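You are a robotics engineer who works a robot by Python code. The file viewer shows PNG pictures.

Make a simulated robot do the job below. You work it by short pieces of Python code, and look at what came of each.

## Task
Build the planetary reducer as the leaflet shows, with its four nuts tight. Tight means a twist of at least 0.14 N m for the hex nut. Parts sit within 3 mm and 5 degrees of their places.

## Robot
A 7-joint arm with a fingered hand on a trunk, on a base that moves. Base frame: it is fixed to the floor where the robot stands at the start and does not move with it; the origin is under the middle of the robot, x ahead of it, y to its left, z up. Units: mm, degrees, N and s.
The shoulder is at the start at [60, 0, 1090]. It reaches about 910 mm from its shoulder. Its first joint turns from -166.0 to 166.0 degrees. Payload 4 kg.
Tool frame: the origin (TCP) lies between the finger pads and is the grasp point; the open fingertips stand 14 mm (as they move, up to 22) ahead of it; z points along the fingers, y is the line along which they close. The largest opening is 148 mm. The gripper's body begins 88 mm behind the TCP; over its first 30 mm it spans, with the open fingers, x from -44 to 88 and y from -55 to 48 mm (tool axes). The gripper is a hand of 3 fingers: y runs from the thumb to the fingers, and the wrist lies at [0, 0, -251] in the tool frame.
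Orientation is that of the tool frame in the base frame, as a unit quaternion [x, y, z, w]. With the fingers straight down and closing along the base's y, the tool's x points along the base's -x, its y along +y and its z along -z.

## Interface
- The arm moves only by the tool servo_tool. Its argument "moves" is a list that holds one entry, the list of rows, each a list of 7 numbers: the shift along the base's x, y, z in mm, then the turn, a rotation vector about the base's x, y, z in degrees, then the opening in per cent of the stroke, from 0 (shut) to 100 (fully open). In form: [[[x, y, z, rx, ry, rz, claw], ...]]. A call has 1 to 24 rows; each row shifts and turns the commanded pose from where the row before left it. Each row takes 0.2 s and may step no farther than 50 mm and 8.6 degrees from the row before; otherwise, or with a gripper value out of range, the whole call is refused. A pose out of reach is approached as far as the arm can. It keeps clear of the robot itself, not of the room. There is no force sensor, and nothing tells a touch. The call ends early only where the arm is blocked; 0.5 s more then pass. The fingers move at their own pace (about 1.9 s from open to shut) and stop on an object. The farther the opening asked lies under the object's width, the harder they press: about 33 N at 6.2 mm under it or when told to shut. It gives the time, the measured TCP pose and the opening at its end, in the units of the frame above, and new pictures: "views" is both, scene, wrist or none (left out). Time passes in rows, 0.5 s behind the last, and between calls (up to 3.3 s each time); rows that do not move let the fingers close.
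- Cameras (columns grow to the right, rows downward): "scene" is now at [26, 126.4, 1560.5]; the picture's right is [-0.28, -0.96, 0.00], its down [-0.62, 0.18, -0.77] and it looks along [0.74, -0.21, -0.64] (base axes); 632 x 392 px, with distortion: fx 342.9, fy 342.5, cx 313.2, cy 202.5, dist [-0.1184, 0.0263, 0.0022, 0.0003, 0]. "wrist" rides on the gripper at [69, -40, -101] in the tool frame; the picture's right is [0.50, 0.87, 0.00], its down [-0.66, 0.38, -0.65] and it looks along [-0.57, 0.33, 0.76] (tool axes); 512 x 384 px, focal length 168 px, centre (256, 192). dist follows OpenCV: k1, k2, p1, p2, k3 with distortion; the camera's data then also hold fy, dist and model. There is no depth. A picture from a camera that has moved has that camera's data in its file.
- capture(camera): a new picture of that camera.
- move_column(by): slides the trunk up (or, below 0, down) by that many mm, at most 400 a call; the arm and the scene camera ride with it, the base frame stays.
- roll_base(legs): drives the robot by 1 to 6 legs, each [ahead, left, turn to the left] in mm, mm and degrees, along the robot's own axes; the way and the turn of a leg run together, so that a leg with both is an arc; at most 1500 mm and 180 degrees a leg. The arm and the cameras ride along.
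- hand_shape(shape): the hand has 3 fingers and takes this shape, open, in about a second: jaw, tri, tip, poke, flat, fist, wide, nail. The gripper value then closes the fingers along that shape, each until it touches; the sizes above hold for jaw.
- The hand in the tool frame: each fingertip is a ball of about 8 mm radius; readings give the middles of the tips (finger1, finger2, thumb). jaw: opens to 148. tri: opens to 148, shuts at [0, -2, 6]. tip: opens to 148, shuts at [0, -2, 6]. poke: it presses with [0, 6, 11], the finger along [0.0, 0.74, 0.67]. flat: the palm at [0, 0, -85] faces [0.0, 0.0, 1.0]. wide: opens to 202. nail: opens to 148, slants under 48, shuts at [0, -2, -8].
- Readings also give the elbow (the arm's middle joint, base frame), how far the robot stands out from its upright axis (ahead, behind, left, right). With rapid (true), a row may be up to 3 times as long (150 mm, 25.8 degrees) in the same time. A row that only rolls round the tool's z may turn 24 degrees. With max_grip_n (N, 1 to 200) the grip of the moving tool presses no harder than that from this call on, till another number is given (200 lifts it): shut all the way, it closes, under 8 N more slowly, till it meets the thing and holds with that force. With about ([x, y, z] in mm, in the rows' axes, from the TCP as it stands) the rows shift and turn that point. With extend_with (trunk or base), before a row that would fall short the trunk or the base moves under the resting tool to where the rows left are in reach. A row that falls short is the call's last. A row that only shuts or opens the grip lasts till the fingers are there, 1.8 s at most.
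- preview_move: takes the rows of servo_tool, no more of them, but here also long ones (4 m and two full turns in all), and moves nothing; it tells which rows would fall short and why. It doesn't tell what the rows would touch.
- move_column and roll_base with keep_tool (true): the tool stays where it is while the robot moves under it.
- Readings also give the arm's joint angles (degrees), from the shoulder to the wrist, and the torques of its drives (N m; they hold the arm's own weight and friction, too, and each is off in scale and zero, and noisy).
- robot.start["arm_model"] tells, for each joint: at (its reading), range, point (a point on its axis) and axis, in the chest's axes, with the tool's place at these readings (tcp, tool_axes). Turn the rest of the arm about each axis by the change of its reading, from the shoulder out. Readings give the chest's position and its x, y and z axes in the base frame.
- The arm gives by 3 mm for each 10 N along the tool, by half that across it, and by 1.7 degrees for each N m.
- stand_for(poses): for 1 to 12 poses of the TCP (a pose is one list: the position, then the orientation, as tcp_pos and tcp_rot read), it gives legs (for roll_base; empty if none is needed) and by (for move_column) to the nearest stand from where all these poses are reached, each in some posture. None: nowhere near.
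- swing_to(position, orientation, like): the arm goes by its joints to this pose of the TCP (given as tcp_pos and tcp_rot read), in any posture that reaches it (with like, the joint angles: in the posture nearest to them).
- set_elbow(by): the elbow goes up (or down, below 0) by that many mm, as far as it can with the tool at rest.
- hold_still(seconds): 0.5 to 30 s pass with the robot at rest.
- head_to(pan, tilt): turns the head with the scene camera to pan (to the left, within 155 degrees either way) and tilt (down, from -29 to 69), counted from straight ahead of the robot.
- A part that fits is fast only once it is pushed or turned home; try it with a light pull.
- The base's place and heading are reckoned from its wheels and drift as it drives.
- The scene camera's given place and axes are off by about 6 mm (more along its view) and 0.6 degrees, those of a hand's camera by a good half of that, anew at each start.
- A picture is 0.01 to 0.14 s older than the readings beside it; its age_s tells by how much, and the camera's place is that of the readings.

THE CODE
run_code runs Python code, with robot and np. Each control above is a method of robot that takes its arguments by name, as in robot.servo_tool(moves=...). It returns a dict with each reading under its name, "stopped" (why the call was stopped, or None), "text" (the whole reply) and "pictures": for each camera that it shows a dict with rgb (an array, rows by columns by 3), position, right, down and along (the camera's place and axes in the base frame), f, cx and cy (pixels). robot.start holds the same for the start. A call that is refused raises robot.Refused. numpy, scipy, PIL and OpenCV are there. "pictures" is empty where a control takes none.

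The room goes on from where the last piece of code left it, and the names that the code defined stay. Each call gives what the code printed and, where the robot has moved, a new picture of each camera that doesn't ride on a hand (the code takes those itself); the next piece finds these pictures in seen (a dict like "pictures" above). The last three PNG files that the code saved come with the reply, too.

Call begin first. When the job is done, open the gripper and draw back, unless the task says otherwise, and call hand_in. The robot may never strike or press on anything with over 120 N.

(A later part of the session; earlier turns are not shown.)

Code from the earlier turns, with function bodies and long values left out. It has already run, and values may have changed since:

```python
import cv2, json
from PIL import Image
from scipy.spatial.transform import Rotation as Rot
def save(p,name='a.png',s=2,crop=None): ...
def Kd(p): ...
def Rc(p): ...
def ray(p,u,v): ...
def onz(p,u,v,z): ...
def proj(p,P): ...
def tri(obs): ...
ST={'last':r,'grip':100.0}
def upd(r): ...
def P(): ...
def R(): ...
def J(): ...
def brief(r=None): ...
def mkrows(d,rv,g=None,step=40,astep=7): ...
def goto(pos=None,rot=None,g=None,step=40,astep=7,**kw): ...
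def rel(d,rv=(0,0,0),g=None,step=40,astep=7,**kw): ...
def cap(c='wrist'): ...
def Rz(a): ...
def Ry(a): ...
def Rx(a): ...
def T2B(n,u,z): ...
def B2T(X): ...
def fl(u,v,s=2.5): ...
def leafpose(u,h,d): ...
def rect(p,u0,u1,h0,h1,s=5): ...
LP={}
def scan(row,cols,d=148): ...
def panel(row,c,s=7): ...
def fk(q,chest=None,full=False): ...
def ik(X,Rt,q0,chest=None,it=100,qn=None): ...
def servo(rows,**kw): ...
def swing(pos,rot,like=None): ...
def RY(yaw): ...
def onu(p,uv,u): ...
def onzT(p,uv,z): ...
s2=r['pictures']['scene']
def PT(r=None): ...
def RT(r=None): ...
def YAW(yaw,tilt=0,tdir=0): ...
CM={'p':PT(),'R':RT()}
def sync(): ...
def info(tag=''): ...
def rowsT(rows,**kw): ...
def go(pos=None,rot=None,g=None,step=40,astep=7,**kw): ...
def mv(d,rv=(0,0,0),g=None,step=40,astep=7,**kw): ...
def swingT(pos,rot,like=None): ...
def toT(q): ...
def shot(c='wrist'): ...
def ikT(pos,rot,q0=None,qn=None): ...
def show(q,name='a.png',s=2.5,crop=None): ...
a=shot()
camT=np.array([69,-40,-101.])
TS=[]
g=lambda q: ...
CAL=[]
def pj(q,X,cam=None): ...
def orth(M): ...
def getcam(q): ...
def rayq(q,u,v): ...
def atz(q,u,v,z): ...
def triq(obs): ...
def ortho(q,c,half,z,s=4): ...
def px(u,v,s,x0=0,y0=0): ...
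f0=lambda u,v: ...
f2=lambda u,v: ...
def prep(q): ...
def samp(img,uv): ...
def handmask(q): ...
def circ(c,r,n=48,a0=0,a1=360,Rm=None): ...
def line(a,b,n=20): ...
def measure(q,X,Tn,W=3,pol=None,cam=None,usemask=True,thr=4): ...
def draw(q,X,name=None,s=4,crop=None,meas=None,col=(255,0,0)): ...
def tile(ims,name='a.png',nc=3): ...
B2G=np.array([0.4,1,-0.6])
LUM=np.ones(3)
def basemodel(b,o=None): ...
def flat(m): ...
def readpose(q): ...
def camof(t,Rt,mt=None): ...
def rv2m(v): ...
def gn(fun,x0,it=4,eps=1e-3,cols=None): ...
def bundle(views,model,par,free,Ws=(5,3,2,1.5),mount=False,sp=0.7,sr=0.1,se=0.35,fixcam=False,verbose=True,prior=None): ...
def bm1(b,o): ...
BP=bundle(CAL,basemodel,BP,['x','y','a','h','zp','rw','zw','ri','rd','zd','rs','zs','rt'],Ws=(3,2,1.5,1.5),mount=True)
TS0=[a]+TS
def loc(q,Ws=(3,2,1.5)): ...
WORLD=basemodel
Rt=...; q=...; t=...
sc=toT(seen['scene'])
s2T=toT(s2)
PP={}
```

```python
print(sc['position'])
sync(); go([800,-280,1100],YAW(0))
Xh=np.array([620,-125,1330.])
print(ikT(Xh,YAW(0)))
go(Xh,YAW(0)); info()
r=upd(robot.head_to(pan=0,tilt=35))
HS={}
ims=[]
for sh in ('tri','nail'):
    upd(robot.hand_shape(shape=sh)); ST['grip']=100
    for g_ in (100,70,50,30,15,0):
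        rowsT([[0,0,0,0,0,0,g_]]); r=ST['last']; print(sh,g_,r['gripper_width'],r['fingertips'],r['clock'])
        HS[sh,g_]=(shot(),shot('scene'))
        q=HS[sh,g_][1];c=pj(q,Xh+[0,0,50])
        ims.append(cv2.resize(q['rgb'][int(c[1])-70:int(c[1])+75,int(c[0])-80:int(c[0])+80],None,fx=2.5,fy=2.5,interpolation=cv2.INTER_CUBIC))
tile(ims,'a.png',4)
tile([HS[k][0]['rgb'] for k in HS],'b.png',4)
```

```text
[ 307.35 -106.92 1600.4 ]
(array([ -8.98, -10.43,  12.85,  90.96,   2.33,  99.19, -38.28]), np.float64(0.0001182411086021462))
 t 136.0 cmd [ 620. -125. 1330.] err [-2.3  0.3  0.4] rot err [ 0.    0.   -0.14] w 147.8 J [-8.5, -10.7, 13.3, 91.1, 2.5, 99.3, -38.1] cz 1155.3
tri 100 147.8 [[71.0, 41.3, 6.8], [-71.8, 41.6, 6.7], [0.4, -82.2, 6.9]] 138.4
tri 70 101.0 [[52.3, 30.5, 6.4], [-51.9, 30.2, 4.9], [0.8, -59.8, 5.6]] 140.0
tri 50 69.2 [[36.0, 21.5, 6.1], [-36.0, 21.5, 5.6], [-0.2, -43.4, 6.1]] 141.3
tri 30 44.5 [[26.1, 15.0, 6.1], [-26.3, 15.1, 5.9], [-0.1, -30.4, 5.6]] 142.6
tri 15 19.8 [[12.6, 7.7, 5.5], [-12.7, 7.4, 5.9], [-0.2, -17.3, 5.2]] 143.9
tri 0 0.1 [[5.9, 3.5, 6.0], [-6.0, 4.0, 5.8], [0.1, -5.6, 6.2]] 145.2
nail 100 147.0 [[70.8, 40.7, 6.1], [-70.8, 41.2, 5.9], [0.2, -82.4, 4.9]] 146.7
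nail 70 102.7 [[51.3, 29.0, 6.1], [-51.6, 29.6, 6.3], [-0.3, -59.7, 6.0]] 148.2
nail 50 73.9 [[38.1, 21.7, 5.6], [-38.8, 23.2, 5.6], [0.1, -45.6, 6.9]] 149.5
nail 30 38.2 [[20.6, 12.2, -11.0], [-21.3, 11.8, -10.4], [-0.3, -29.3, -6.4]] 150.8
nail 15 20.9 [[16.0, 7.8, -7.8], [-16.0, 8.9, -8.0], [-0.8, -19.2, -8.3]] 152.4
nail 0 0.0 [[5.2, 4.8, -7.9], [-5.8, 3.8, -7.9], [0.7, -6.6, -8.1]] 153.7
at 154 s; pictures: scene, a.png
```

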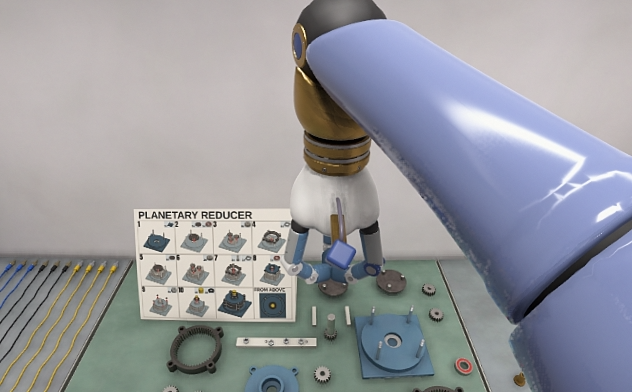

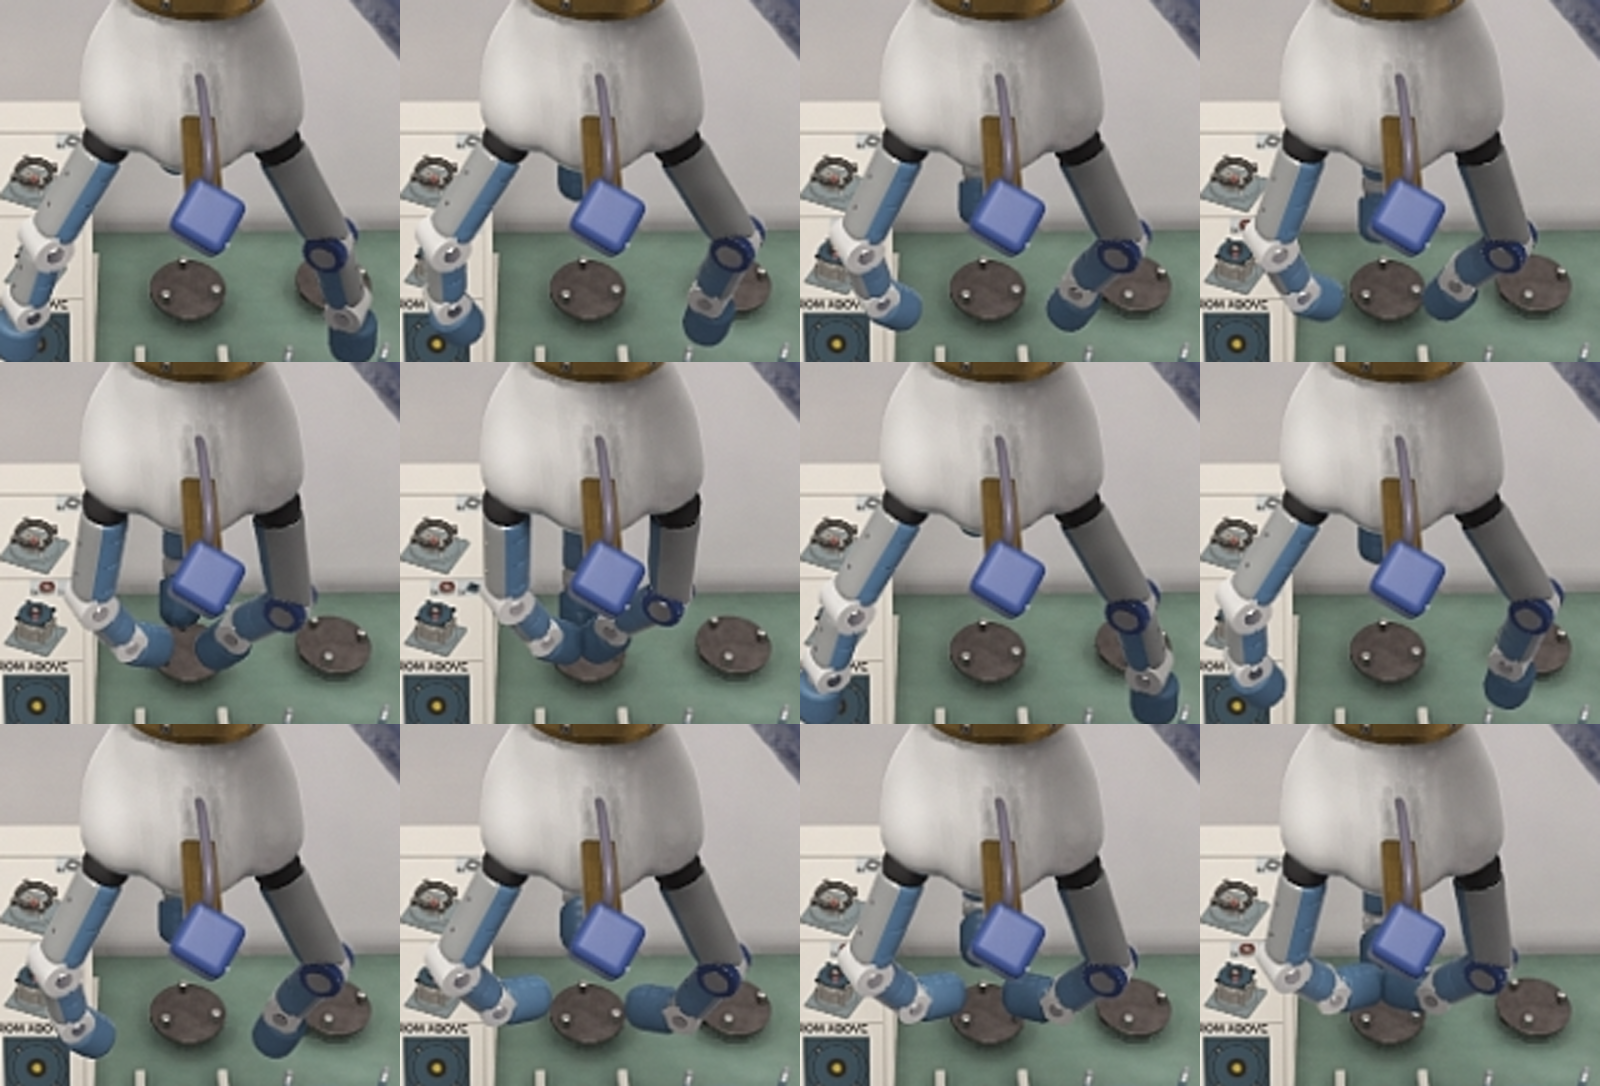

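```python
tile([HS[k][0]['rgb'][90:330,110:400] for k in HS],'b.png',4)
v=np.array([600,-60,1400.])-sc['position'];v/=np.linalg.norm(v)
zt=np.cross([0,0,1],v);zt/=np.linalg.norm(zt)
# thumb in the picture's plane
xt=v;yt=np.cross(zt,xt);Rside=Rot.from_matrix(np.array([xt,yt,zt]).T)
Xs=np.array([560,-20,1420.])
for Rr in (Rside,Rside*Rz(180)):
  for q0 in ([30,-10,0,100,-80,80,0],[60,20,30,110,-80,80,-90],[60,20,30,110,-80,80,90]):
    print(ikT(Xs,Rr,q0))
```

```text
(array([ 37.17, -21.34,  24.47, 126.96,  90.78, 115.  , 105.05]), np.float64(0.2192192652773897))
(array([ 15.38, -19.1 ,   8.21, 126.96,  87.13, 106.97, 105.2 ]), np.float64(0.016009002579488636))
(array([ 37.1 , -21.32,  24.42, 126.96,  90.77, 115.  , 105.05]), np.float64(0.047480654470824536))
(array([ -28.42,   97.1 , -147.  ,  127.21,  -92.2 ,  115.  ,   59.11]), np.float64(63.44923050620158))
(array([ 37.14, -21.31,  24.46, 126.94,  90.78, 115.  , -74.96]), np.float64(0.047622290714368104))
(array([ 18.42, -19.23,  10.55, 126.98,  87.62, 108.01, 172.  ]), np.float64(394.85858690536634))
at 154 s; pictures: b.png
```

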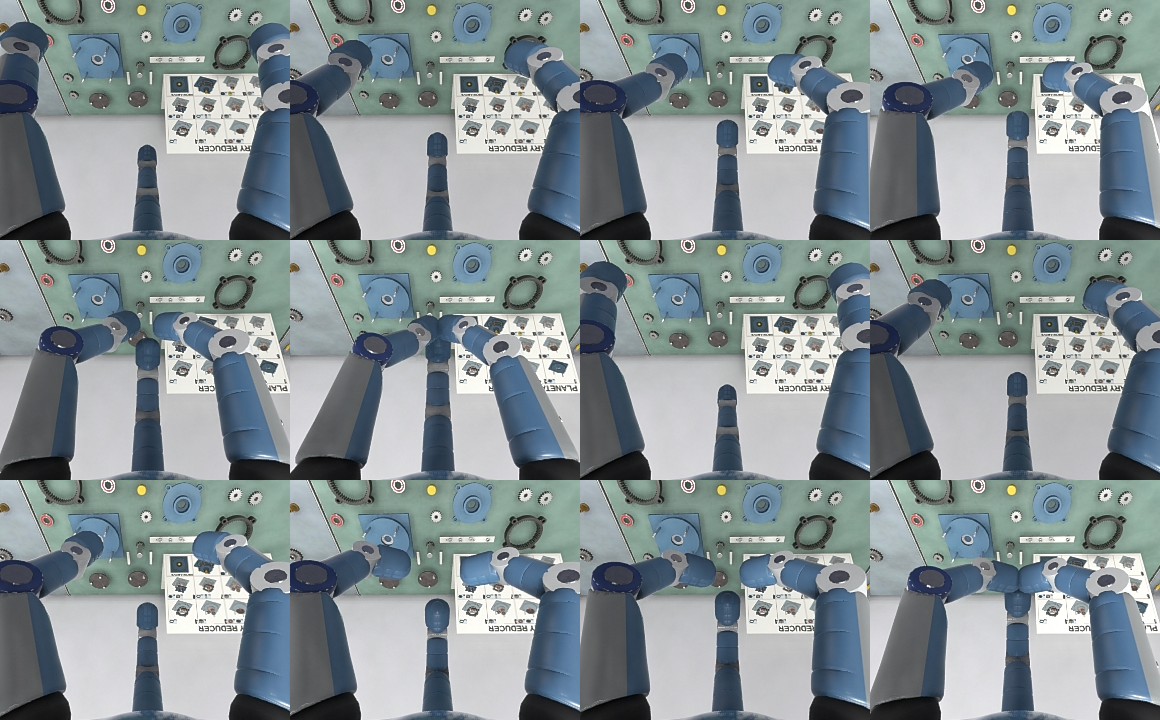

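```python
Xs=np.array([560,-40,1420.])
q,e=ikT(Xs,Rside*Rz(180),[15,-19,8,127,87,100,-75]);print(q,e)
swingT(Xs,Rside*Rz(180),q);info()
ims=[]
for sh,gs in (('nail',(30,10)),('tip',(70,30,10)),('jaw',(30,10)),('tri',(85,60,45,30,20))):
    upd(robot.hand_shape(shape=sh)); ST['grip']=100
    for g_ in gs:
        rowsT([[0,0,0,0,0,0,g_]]); r=ST['last']; print(sh,g_,r['gripper_width'],r['fingertips'],r['clock'])
        q=shot('scene');HS[sh,g_,'s']=q;c=pj(q,Xs+CM['R'].apply([0,0,-35]))
        x0,y0=int(c[0])-65,int(c[1])-90
        tips=PT()+RT().apply(np.array(r['fingertips']))
        ims.append(draw(q,np.vstack([tips,PT()]),s=3,crop=(x0,y0,x0+130,y0+180)))
tile(ims,'a.png',4)
```

```text
[ 14.92 -18.44   4.35 126.59  84.75 109.56 -75.28] 0.006124416669719462
 t 155.9 cmd [ 560.  -40. 1420.] err [0.4 0.2 0.2] rot err [-0.09 -0.06 -0.05] w 0.0 J [13.2, -18.3, 3.0, 126.4, 84.4, 109.0, -75.1] cz 1155.7
nail 30 42.8 [[25.7, 15.1, -7.9], [-26.2, 15.4, -8.5], [0.0, -29.0, -8.6]] 159.6
nail 10 14.7 [[13.1, 7.2, -7.8], [-12.2, 7.8, -8.4], [0.3, -15.7, -7.9]] 161.1
tip 70 102.3 [[50.1, 30.2, 7.0], [-51.2, 28.5, 5.3], [-0.6, -59.6, 6.2]] 163.8
tip 30 42.4 [[21.2, 11.6, 3.8], [-21.2, 11.3, 3.9], [0.9, -26.2, 5.9]] 165.3
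tip 10 16.6 [[13.0, 7.2, 4.9], [-12.7, 6.4, 5.1], [-0.6, -15.6, 4.5]] 166.8
jaw 30 43.5 [[24.8, 14.8, 5.8], [-24.9, 15.2, 6.8], [0.0, -29.9, 5.7]] 170.5
jaw 10 15.6 [[12.6, 6.5, 4.8], [-12.2, 6.6, 4.4], [0.2, -15.5, 4.8]] 172.0
tri 85 123.3 [[57.7, 34.0, 7.0], [-57.4, 33.7, 7.5], [-0.1, -70.1, 6.7]] 174.3
tri 60 87.4 [[44.0, 25.8, 5.9], [-43.6, 25.9, 6.1], [0.2, -52.4, 6.7]] 175.8
tri 45 67.0 [[34.9, 20.5, 6.8], [-34.4, 21.3, 6.3], [0.0, -41.1, 6.5]] 176.7
tri 30 44.1 [[24.6, 13.8, 4.8], [-24.1, 14.2, 6.0], [0.1, -29.3, 4.8]] 177.9
tri 20 29.7 [[18.0, 10.3, 5.2], [-17.1, 10.4, 5.0], [0.2, -22.3, 5.2]] 179.2
at 179 s; pictures: scene, a.png
```

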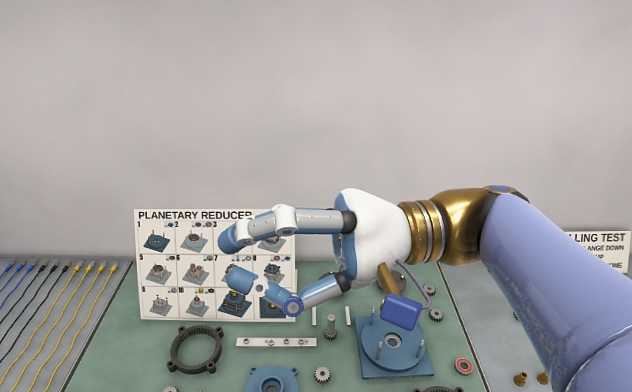

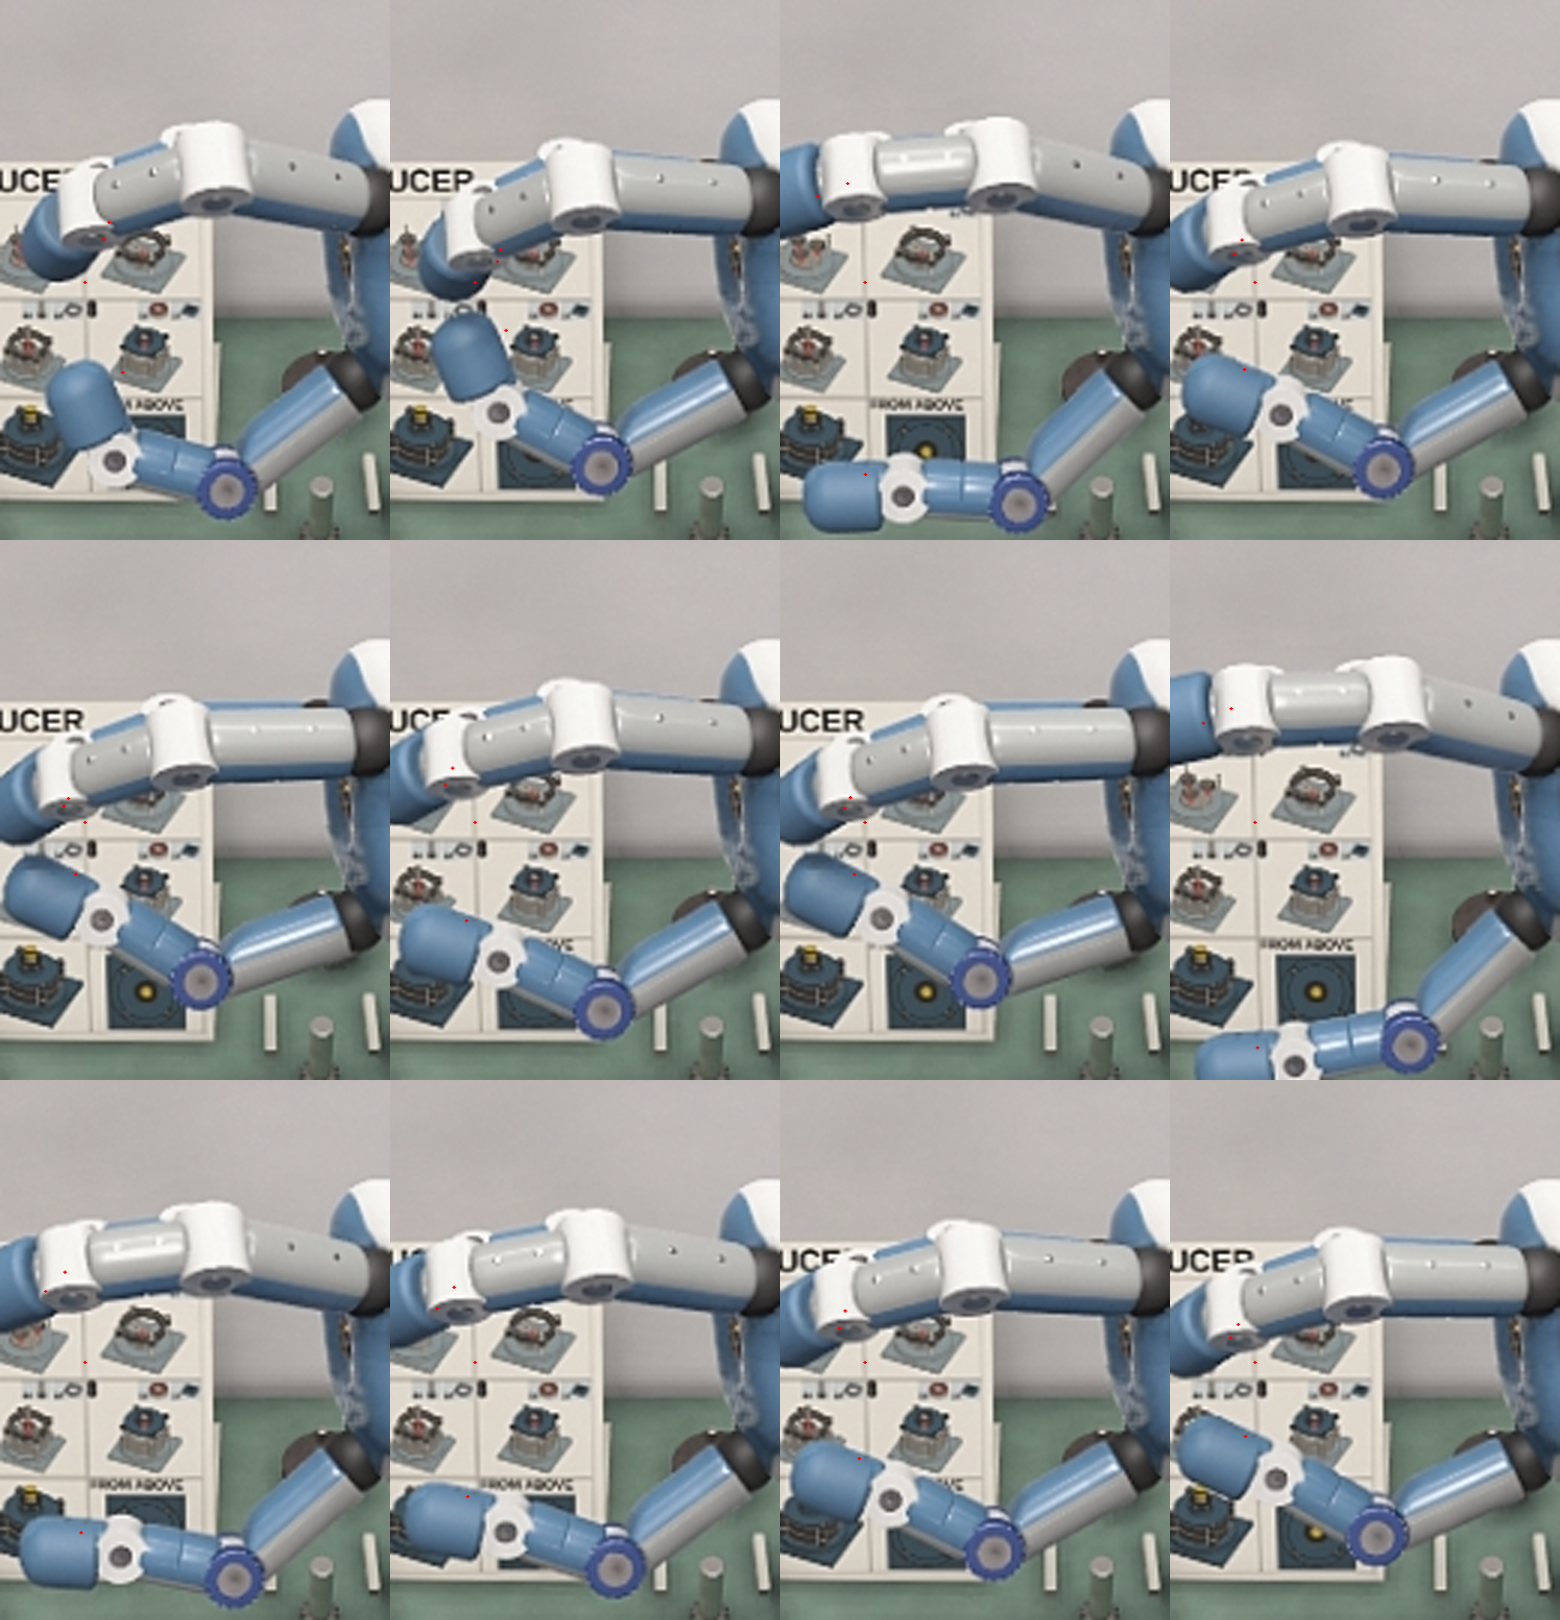

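```python
rowsT([[0,0,0,0,0,0,100]])
q,e=ikT([650,-300,1250],YAW(0),[10,0,0,110,0,70,-60],qn=[10,0,0,110,0,70,-60]);print(q,e)
swingT([650,-300,1250],YAW(0),q);info()
upd(robot.head_to(pan=-10,tilt=58))
SV=[]
def visit(x,y,z,yaw,tilt=0,tdir=0):
    sync();go([x,y,z],YAW(yaw,tilt,tdir));q=shot();SV.append(q);return q
visit(650,-330,1000,0)
for x,y,z,yaw in [(650,-374,940,0),(640,-380,940,-60),(640,-380,940,-120),(655,-240,940,-90),(655,-240,940,0),(680,-130,940,0),(700,-10,940,-30),(700,-10,940,40)]:
    visit(x,y,z,yaw)
info()
tile([q['rgb'][:260,60:450] for q in SV],'a.png',3); Image.open('a.png').resize((1755,1170),Image.BICUBIC).save('a.png')
```

```text
[  8.92 -10.67  -0.95 105.85  -0.17  84.83 -70.11] 1.245944975308556e-13
 t 183.2 cmd [ 650. -300. 1250.] err [ 0.2 -1.4  0.2] rot err [0.25 0.03 0.2 ] w 147.9 J [9.4, -10.4, -0.7, 105.5, 0.0, 85.1, -70.5] cz 1155.4
 t 201.4 cmd [700. -10. 940.] err [ 0.7  1.7 -0.4] rot err [0.   0.11 0.4 ] w 147.9 J [-27.6, 29.8, 8.7, 114.2, -7.2, 36.6, -59.7] cz 1154.8
at 201 s; pictures: scene, a.png
```

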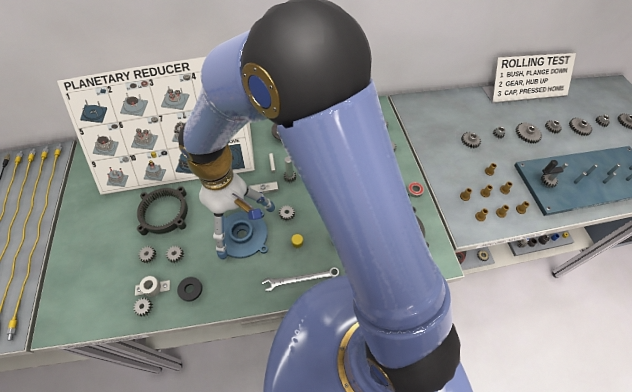

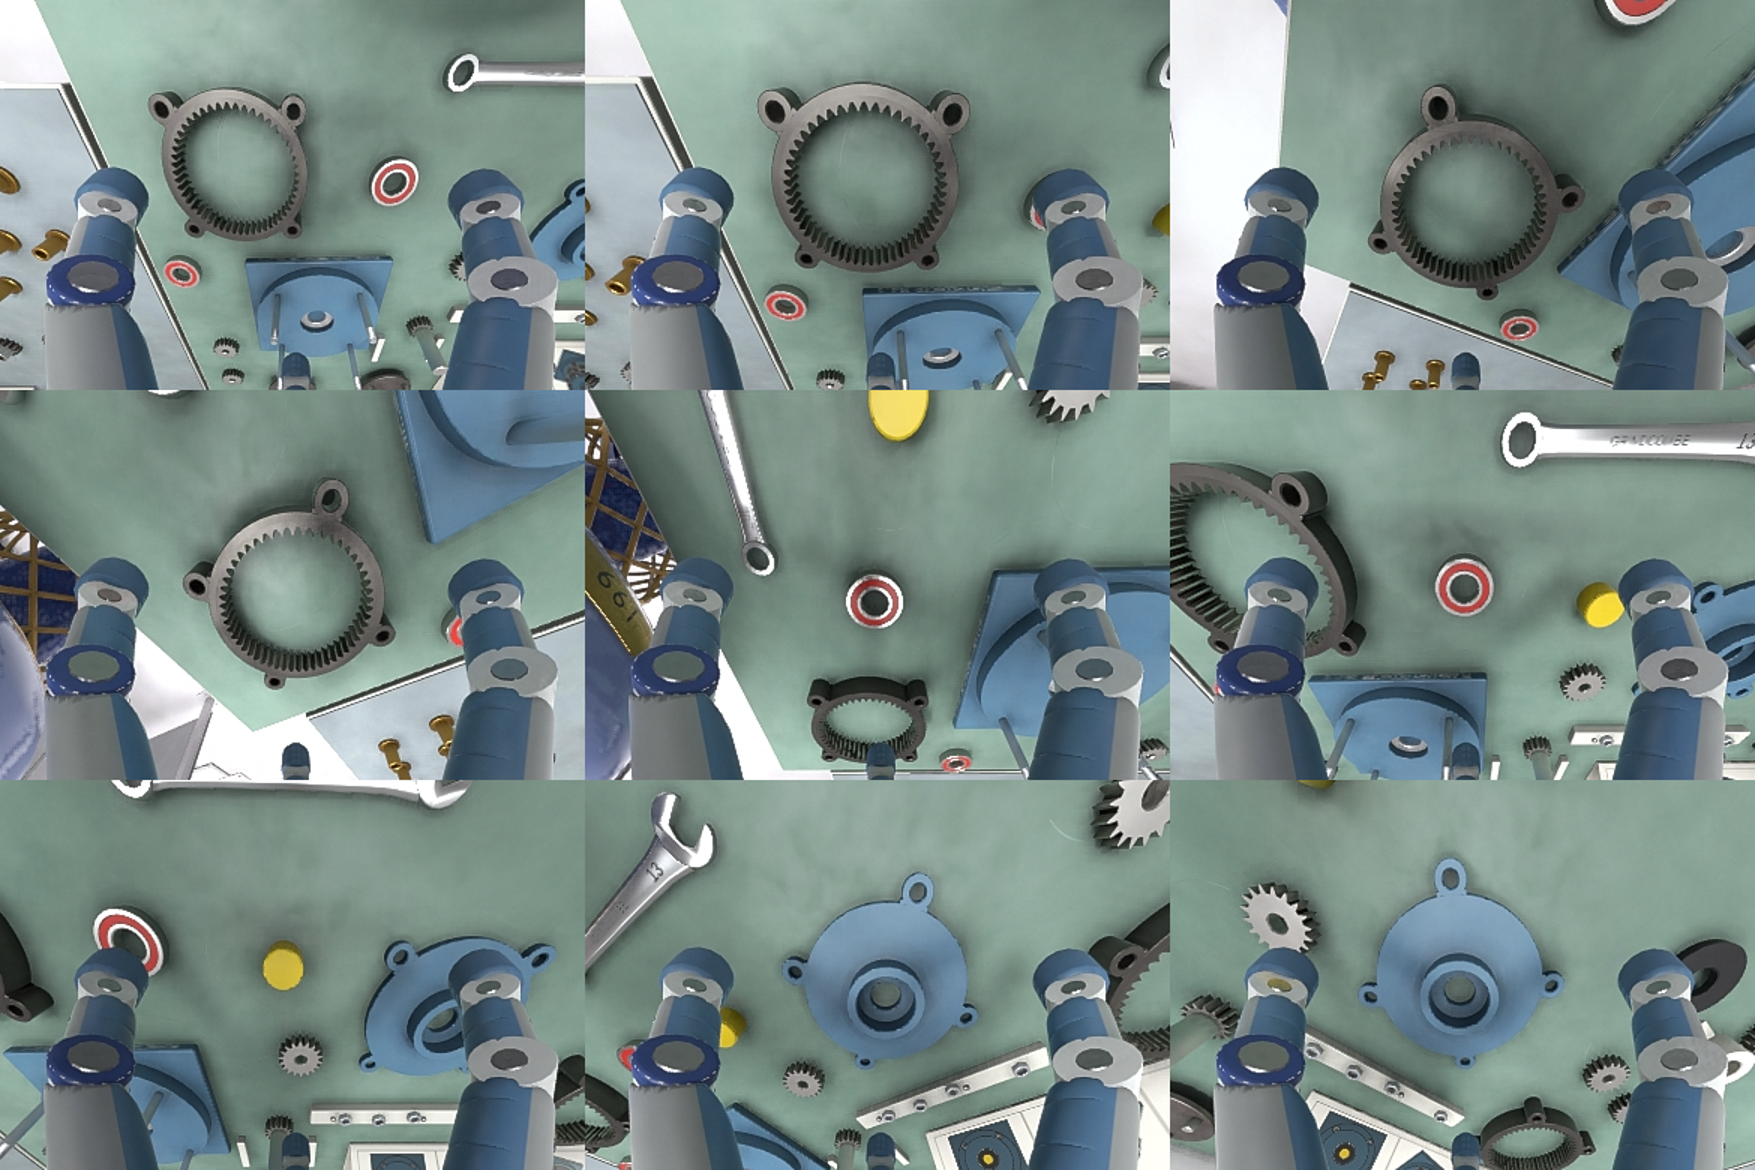

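```python
n0=len(SV)
for x,y,z,yaw in [(740,20,930,0),(795,50,915,60),(795,40,915,-60),(790,-30,915,-60),(780,185,935,0),(690,190,925,0),(690,190,925,70),(610,190,930,70),(610,150,930,0)]:
    visit(x,y,z,yaw)
info()
tile([q['rgb'][:260,60:450] for q in SV[n0:]],'a.png',3); Image.open('a.png').resize((1755,1170),Image.BICUBIC).save('a.png')
tile([ortho(SV[i],[825,0],(25,105),868,8) for i in (n0+1,n0+2,n0+3)],'b.png',1)
```

```text
t 219.2 cmd [610. 150. 930.] err [ 1.7 -2.   2.7] rot err [ 0.54 -0.2  -0.03] w 147.9 J [-59.0, 36.5, -2.4, 102.9, 2.6, 40.2, -5.2] cz 1156.0
at 219 s; pictures: scene, a.png, b.png
```

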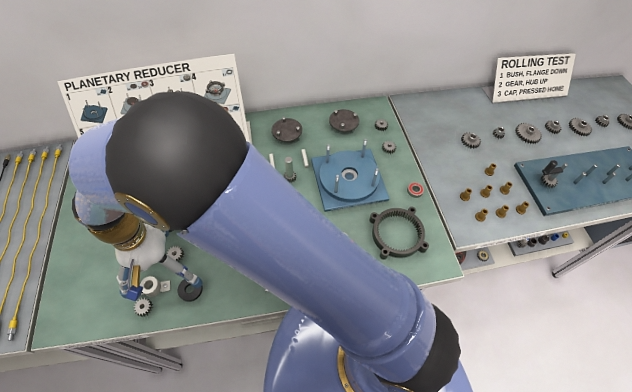

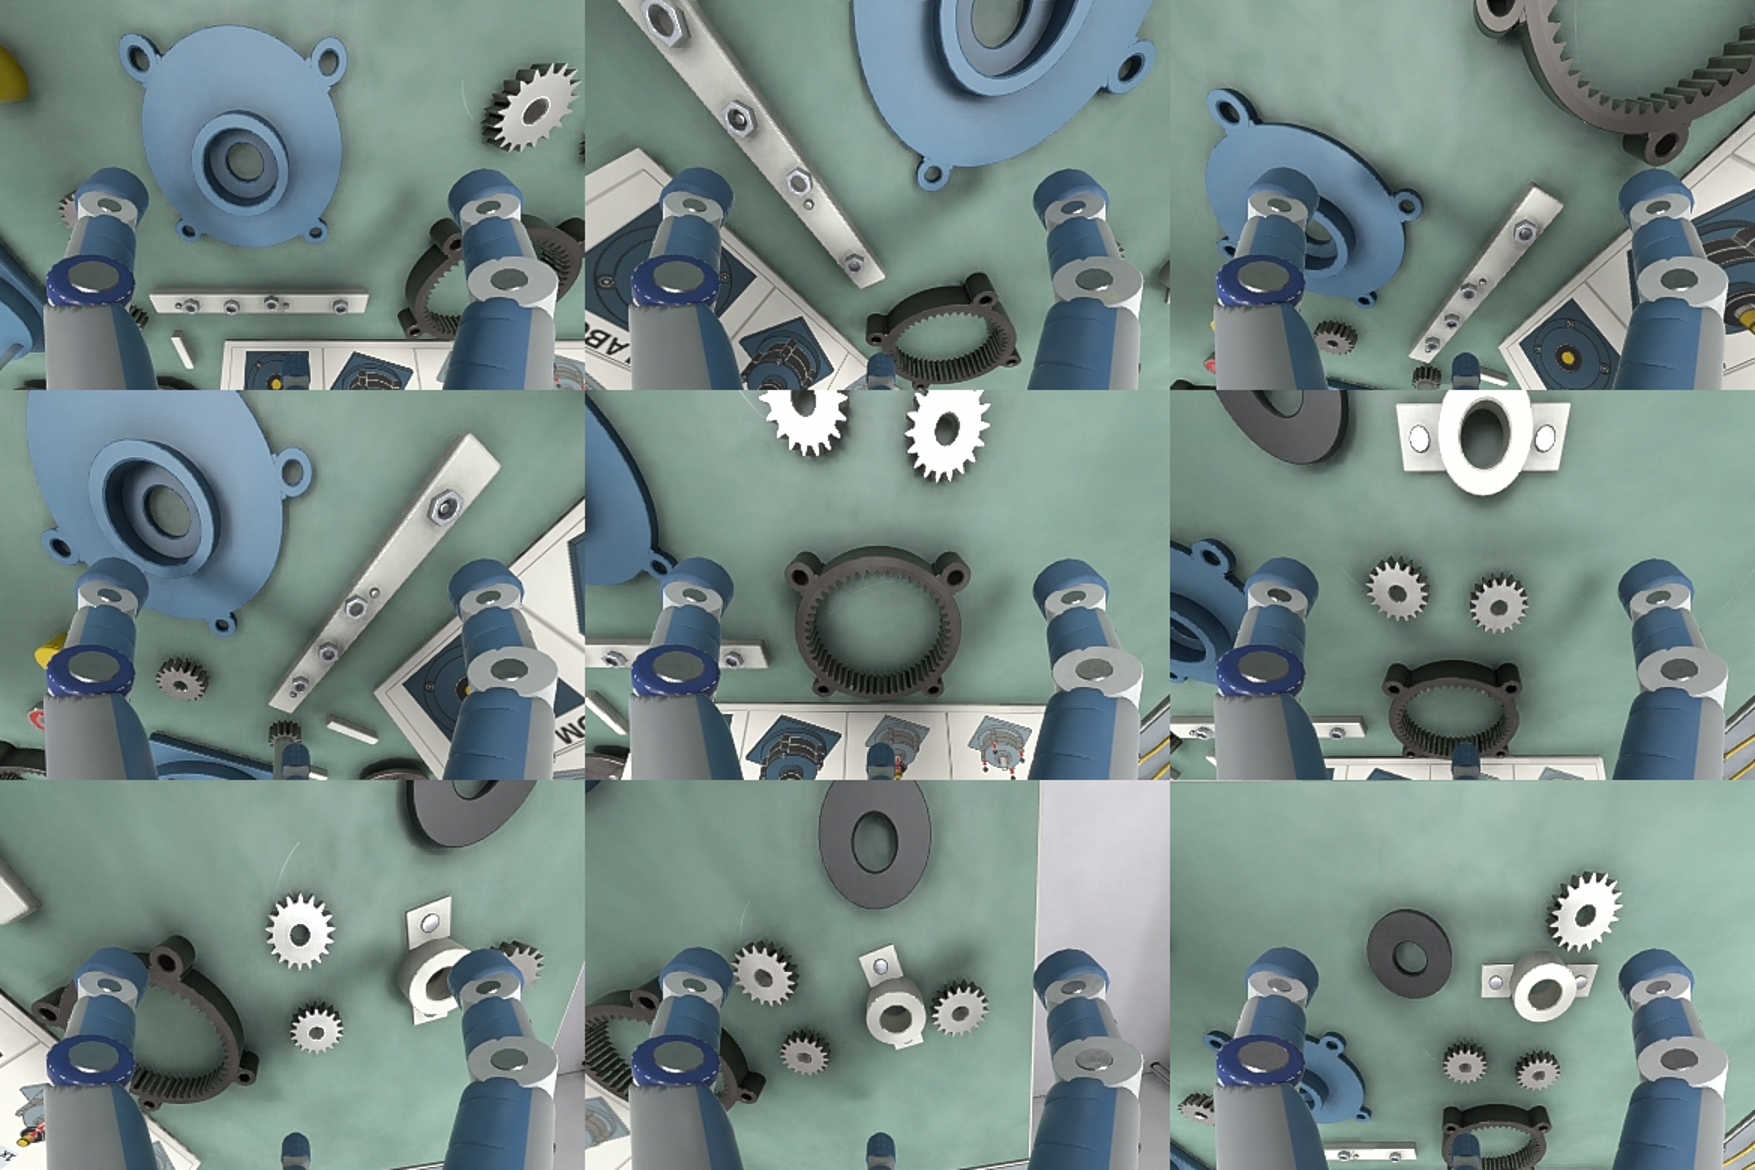

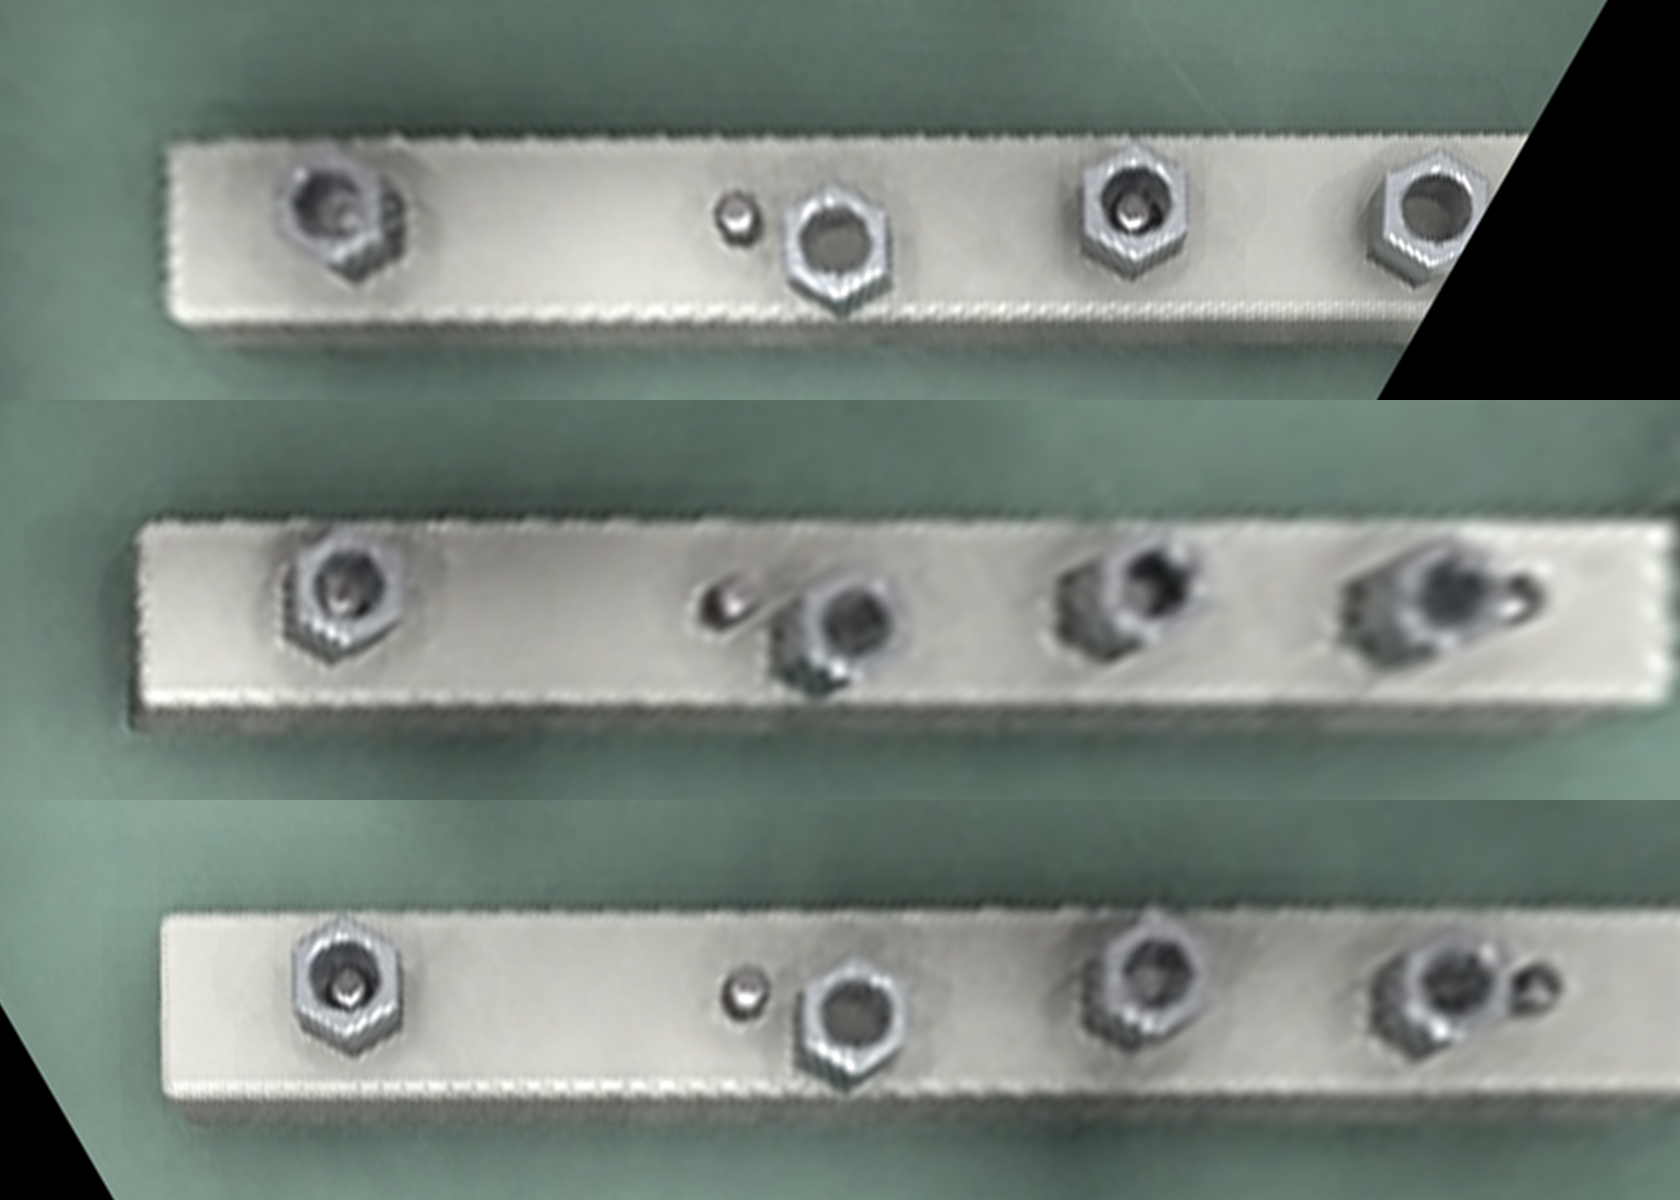

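```python
n1=len(SV)
sync();go([700,50,1000],YAW(0))
for x,y,z,yaw in [(745,-120,985,0),(850,-150,985,-60),(850,-150,985,60),(950,-180,985,0),(960,-180,975,-70),(970,-330,985,0),(960,-320,985,70),(940,-440,980,0),(930,-440,960,-70)]:
    visit(x,y,z,yaw)
info()
tile([q['rgb'][:260,60:450] for q in SV[n1:]],'a.png',3); Image.open('a.png').resize((1755,1170),Image.BICUBIC).save('a.png')
```

```text
t 243.4 cmd [ 930. -440.  960.] err [-1.3  1.   0.5] rot err [0.25 0.45 0.12] w 147.9 J [8.8, 57.2, -20.1, 59.1, 18.5, 66.9, -18.0] cz 1156.1
at 243 s; pictures: scene, a.png
```

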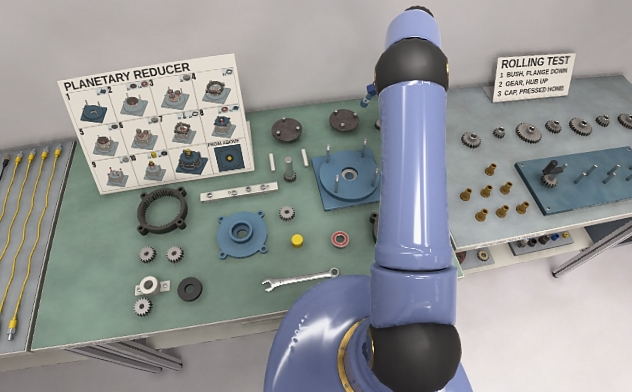

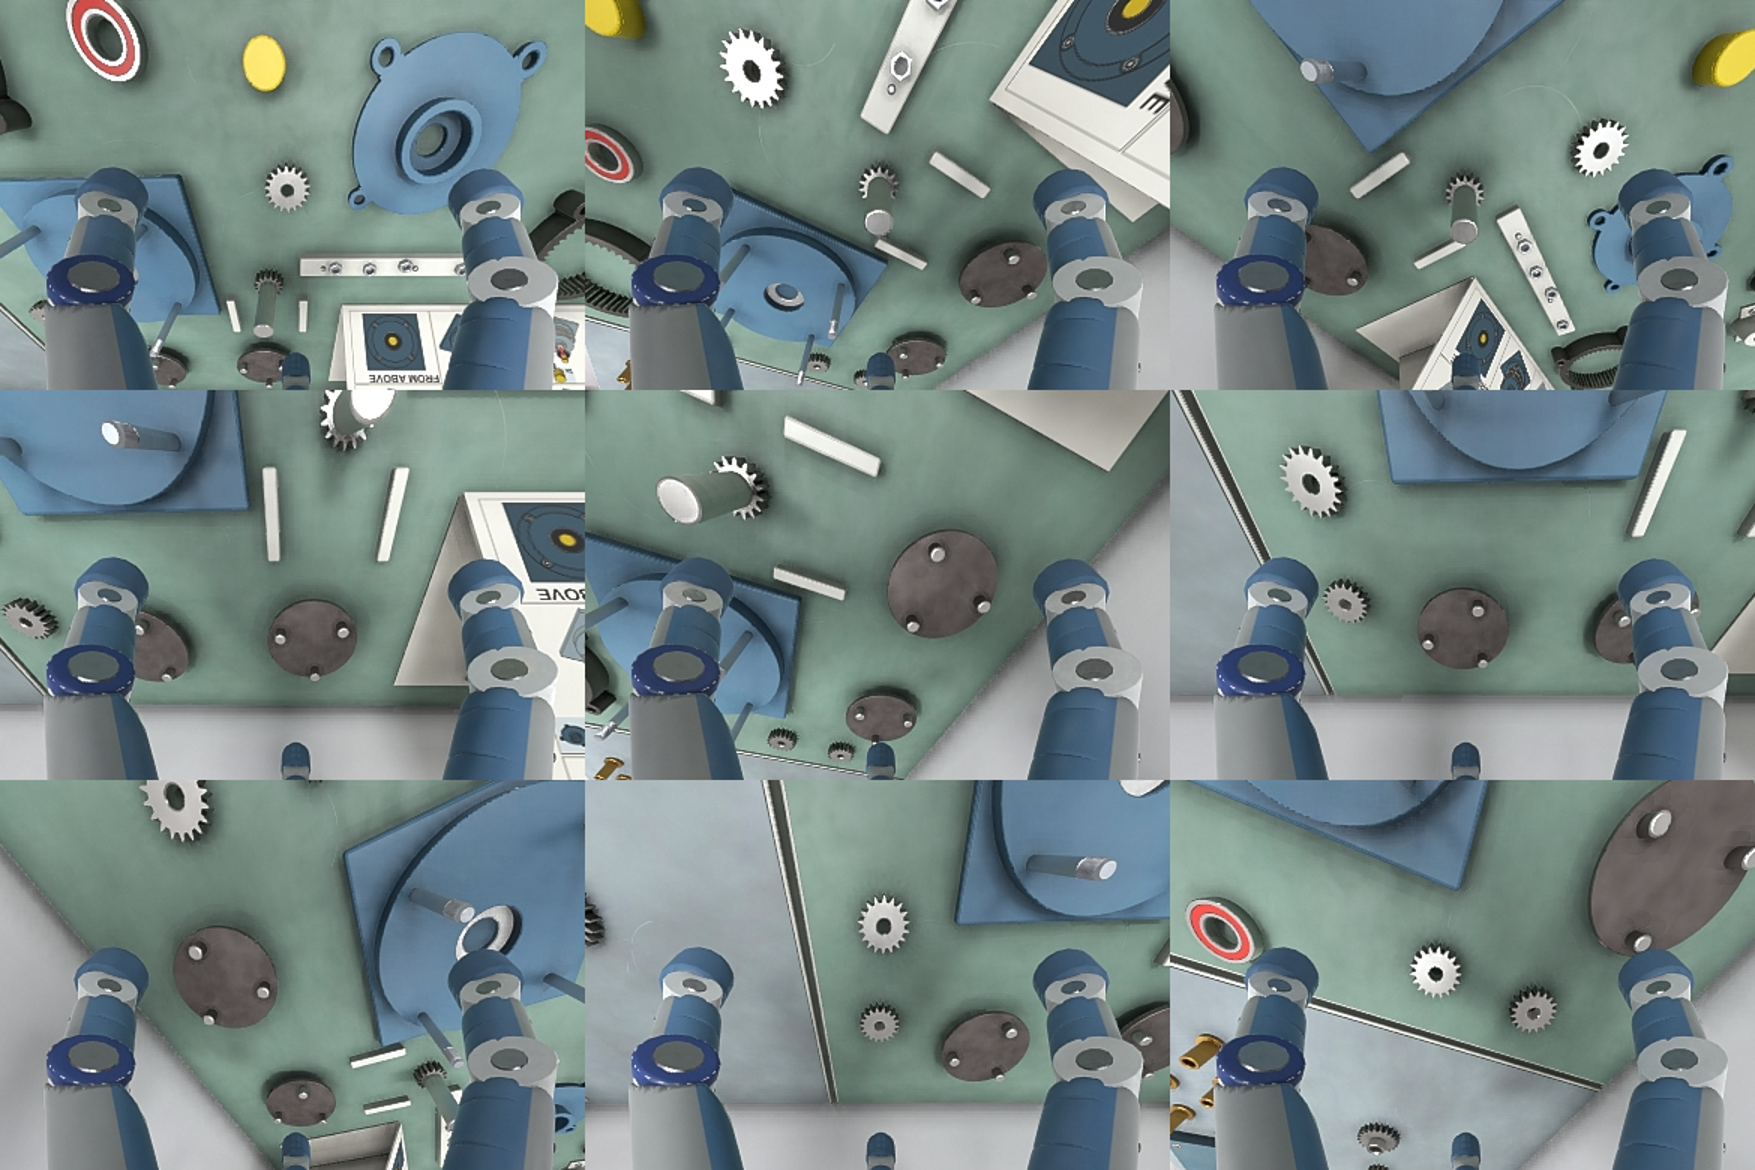

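```python
def vis_base(b,o):
    out=[]
    c=np.array([b['x'],b['y'],0]);Rb=Rz(b['a']).as_matrix()
    for k in range(4):
        Rk=Rb@Rz(90*k).as_matrix()
        out_=(Rk.T@(o-c))[0]>b['h']+25   # camera outside this side: the outline is the lower edge
        if not out_:
            X,Tn=line(c+Rk@[b['h'],-b['h']+4,b['zp']],c+Rk@[b['h'],b['h']-4,b['zp']],30)
            out.append((X,Tn,B2G,'plate%d'%k))
        X,Tn=circ(c+Rk@[b['rs']*0.70711,b['rs']*0.70711,b['zs']],b['rt'],10)
        out.append((X,Tn,-LUM,'stud%d'%k))
    X,Tn=circ(c+[0,0,b['zd']],b['rd'],90);out.append((X,Tn,0*LUM,'disc'))
    return out
def brgm(x,y,z,b):
    return [circ([x,y,z],b['bro'],24)+(np.array([0.3,1,1]),'redo'),circ([x,y,z],b['bri'],20)+(-np.array([0.3,1,1]),'redi')]
BP.update(b1x=643,b1y=-236,b2x=748,b2y=-462,bz=866.5,bro=18,bri=13)
use=[q for q in SV if np.linalg.norm(q['tcp'][:2]-[760,-330])<260]
for q in SV: q['fit']=camof(*readpose(q))
print(triq([(SV[4],*px(874-585,601-390,1.5,60)),(SV[5],*px(1464-1170,588-390,1.5,60)),(SV[0],*px(394,181,1.5,60))]))
print(triq([(SV[1],*px(785-585,304,1.5,60)),(SV[-1],*px(1219-1170,930-780,1.5,60)),(CAL[0],*px(107,72,1.2))]))
tile([ortho(SV[1],[632,-376],80,879,6),ortho(SV[5],[643,-236],30,866.5,16)],'a.png',2)
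tile([ortho(SV[15],[673,156],25,867,14),ortho(SV[-2],[901,-437],25,867,14),ortho(SV[19],[846,-144],25,867,14)],'b.png',3)
```

```text
(array([ 647.25, -239.65,  859.77]), [[-0.0, -0.0], [-0.2, -0.8], [0.0, 0.6]])
(array([ 751.02, -464.95,  863.34]), [[0.3, 0.2], [-0.0, 1.5], [1.3, -0.6]])
at 243 s; pictures: a.png
```

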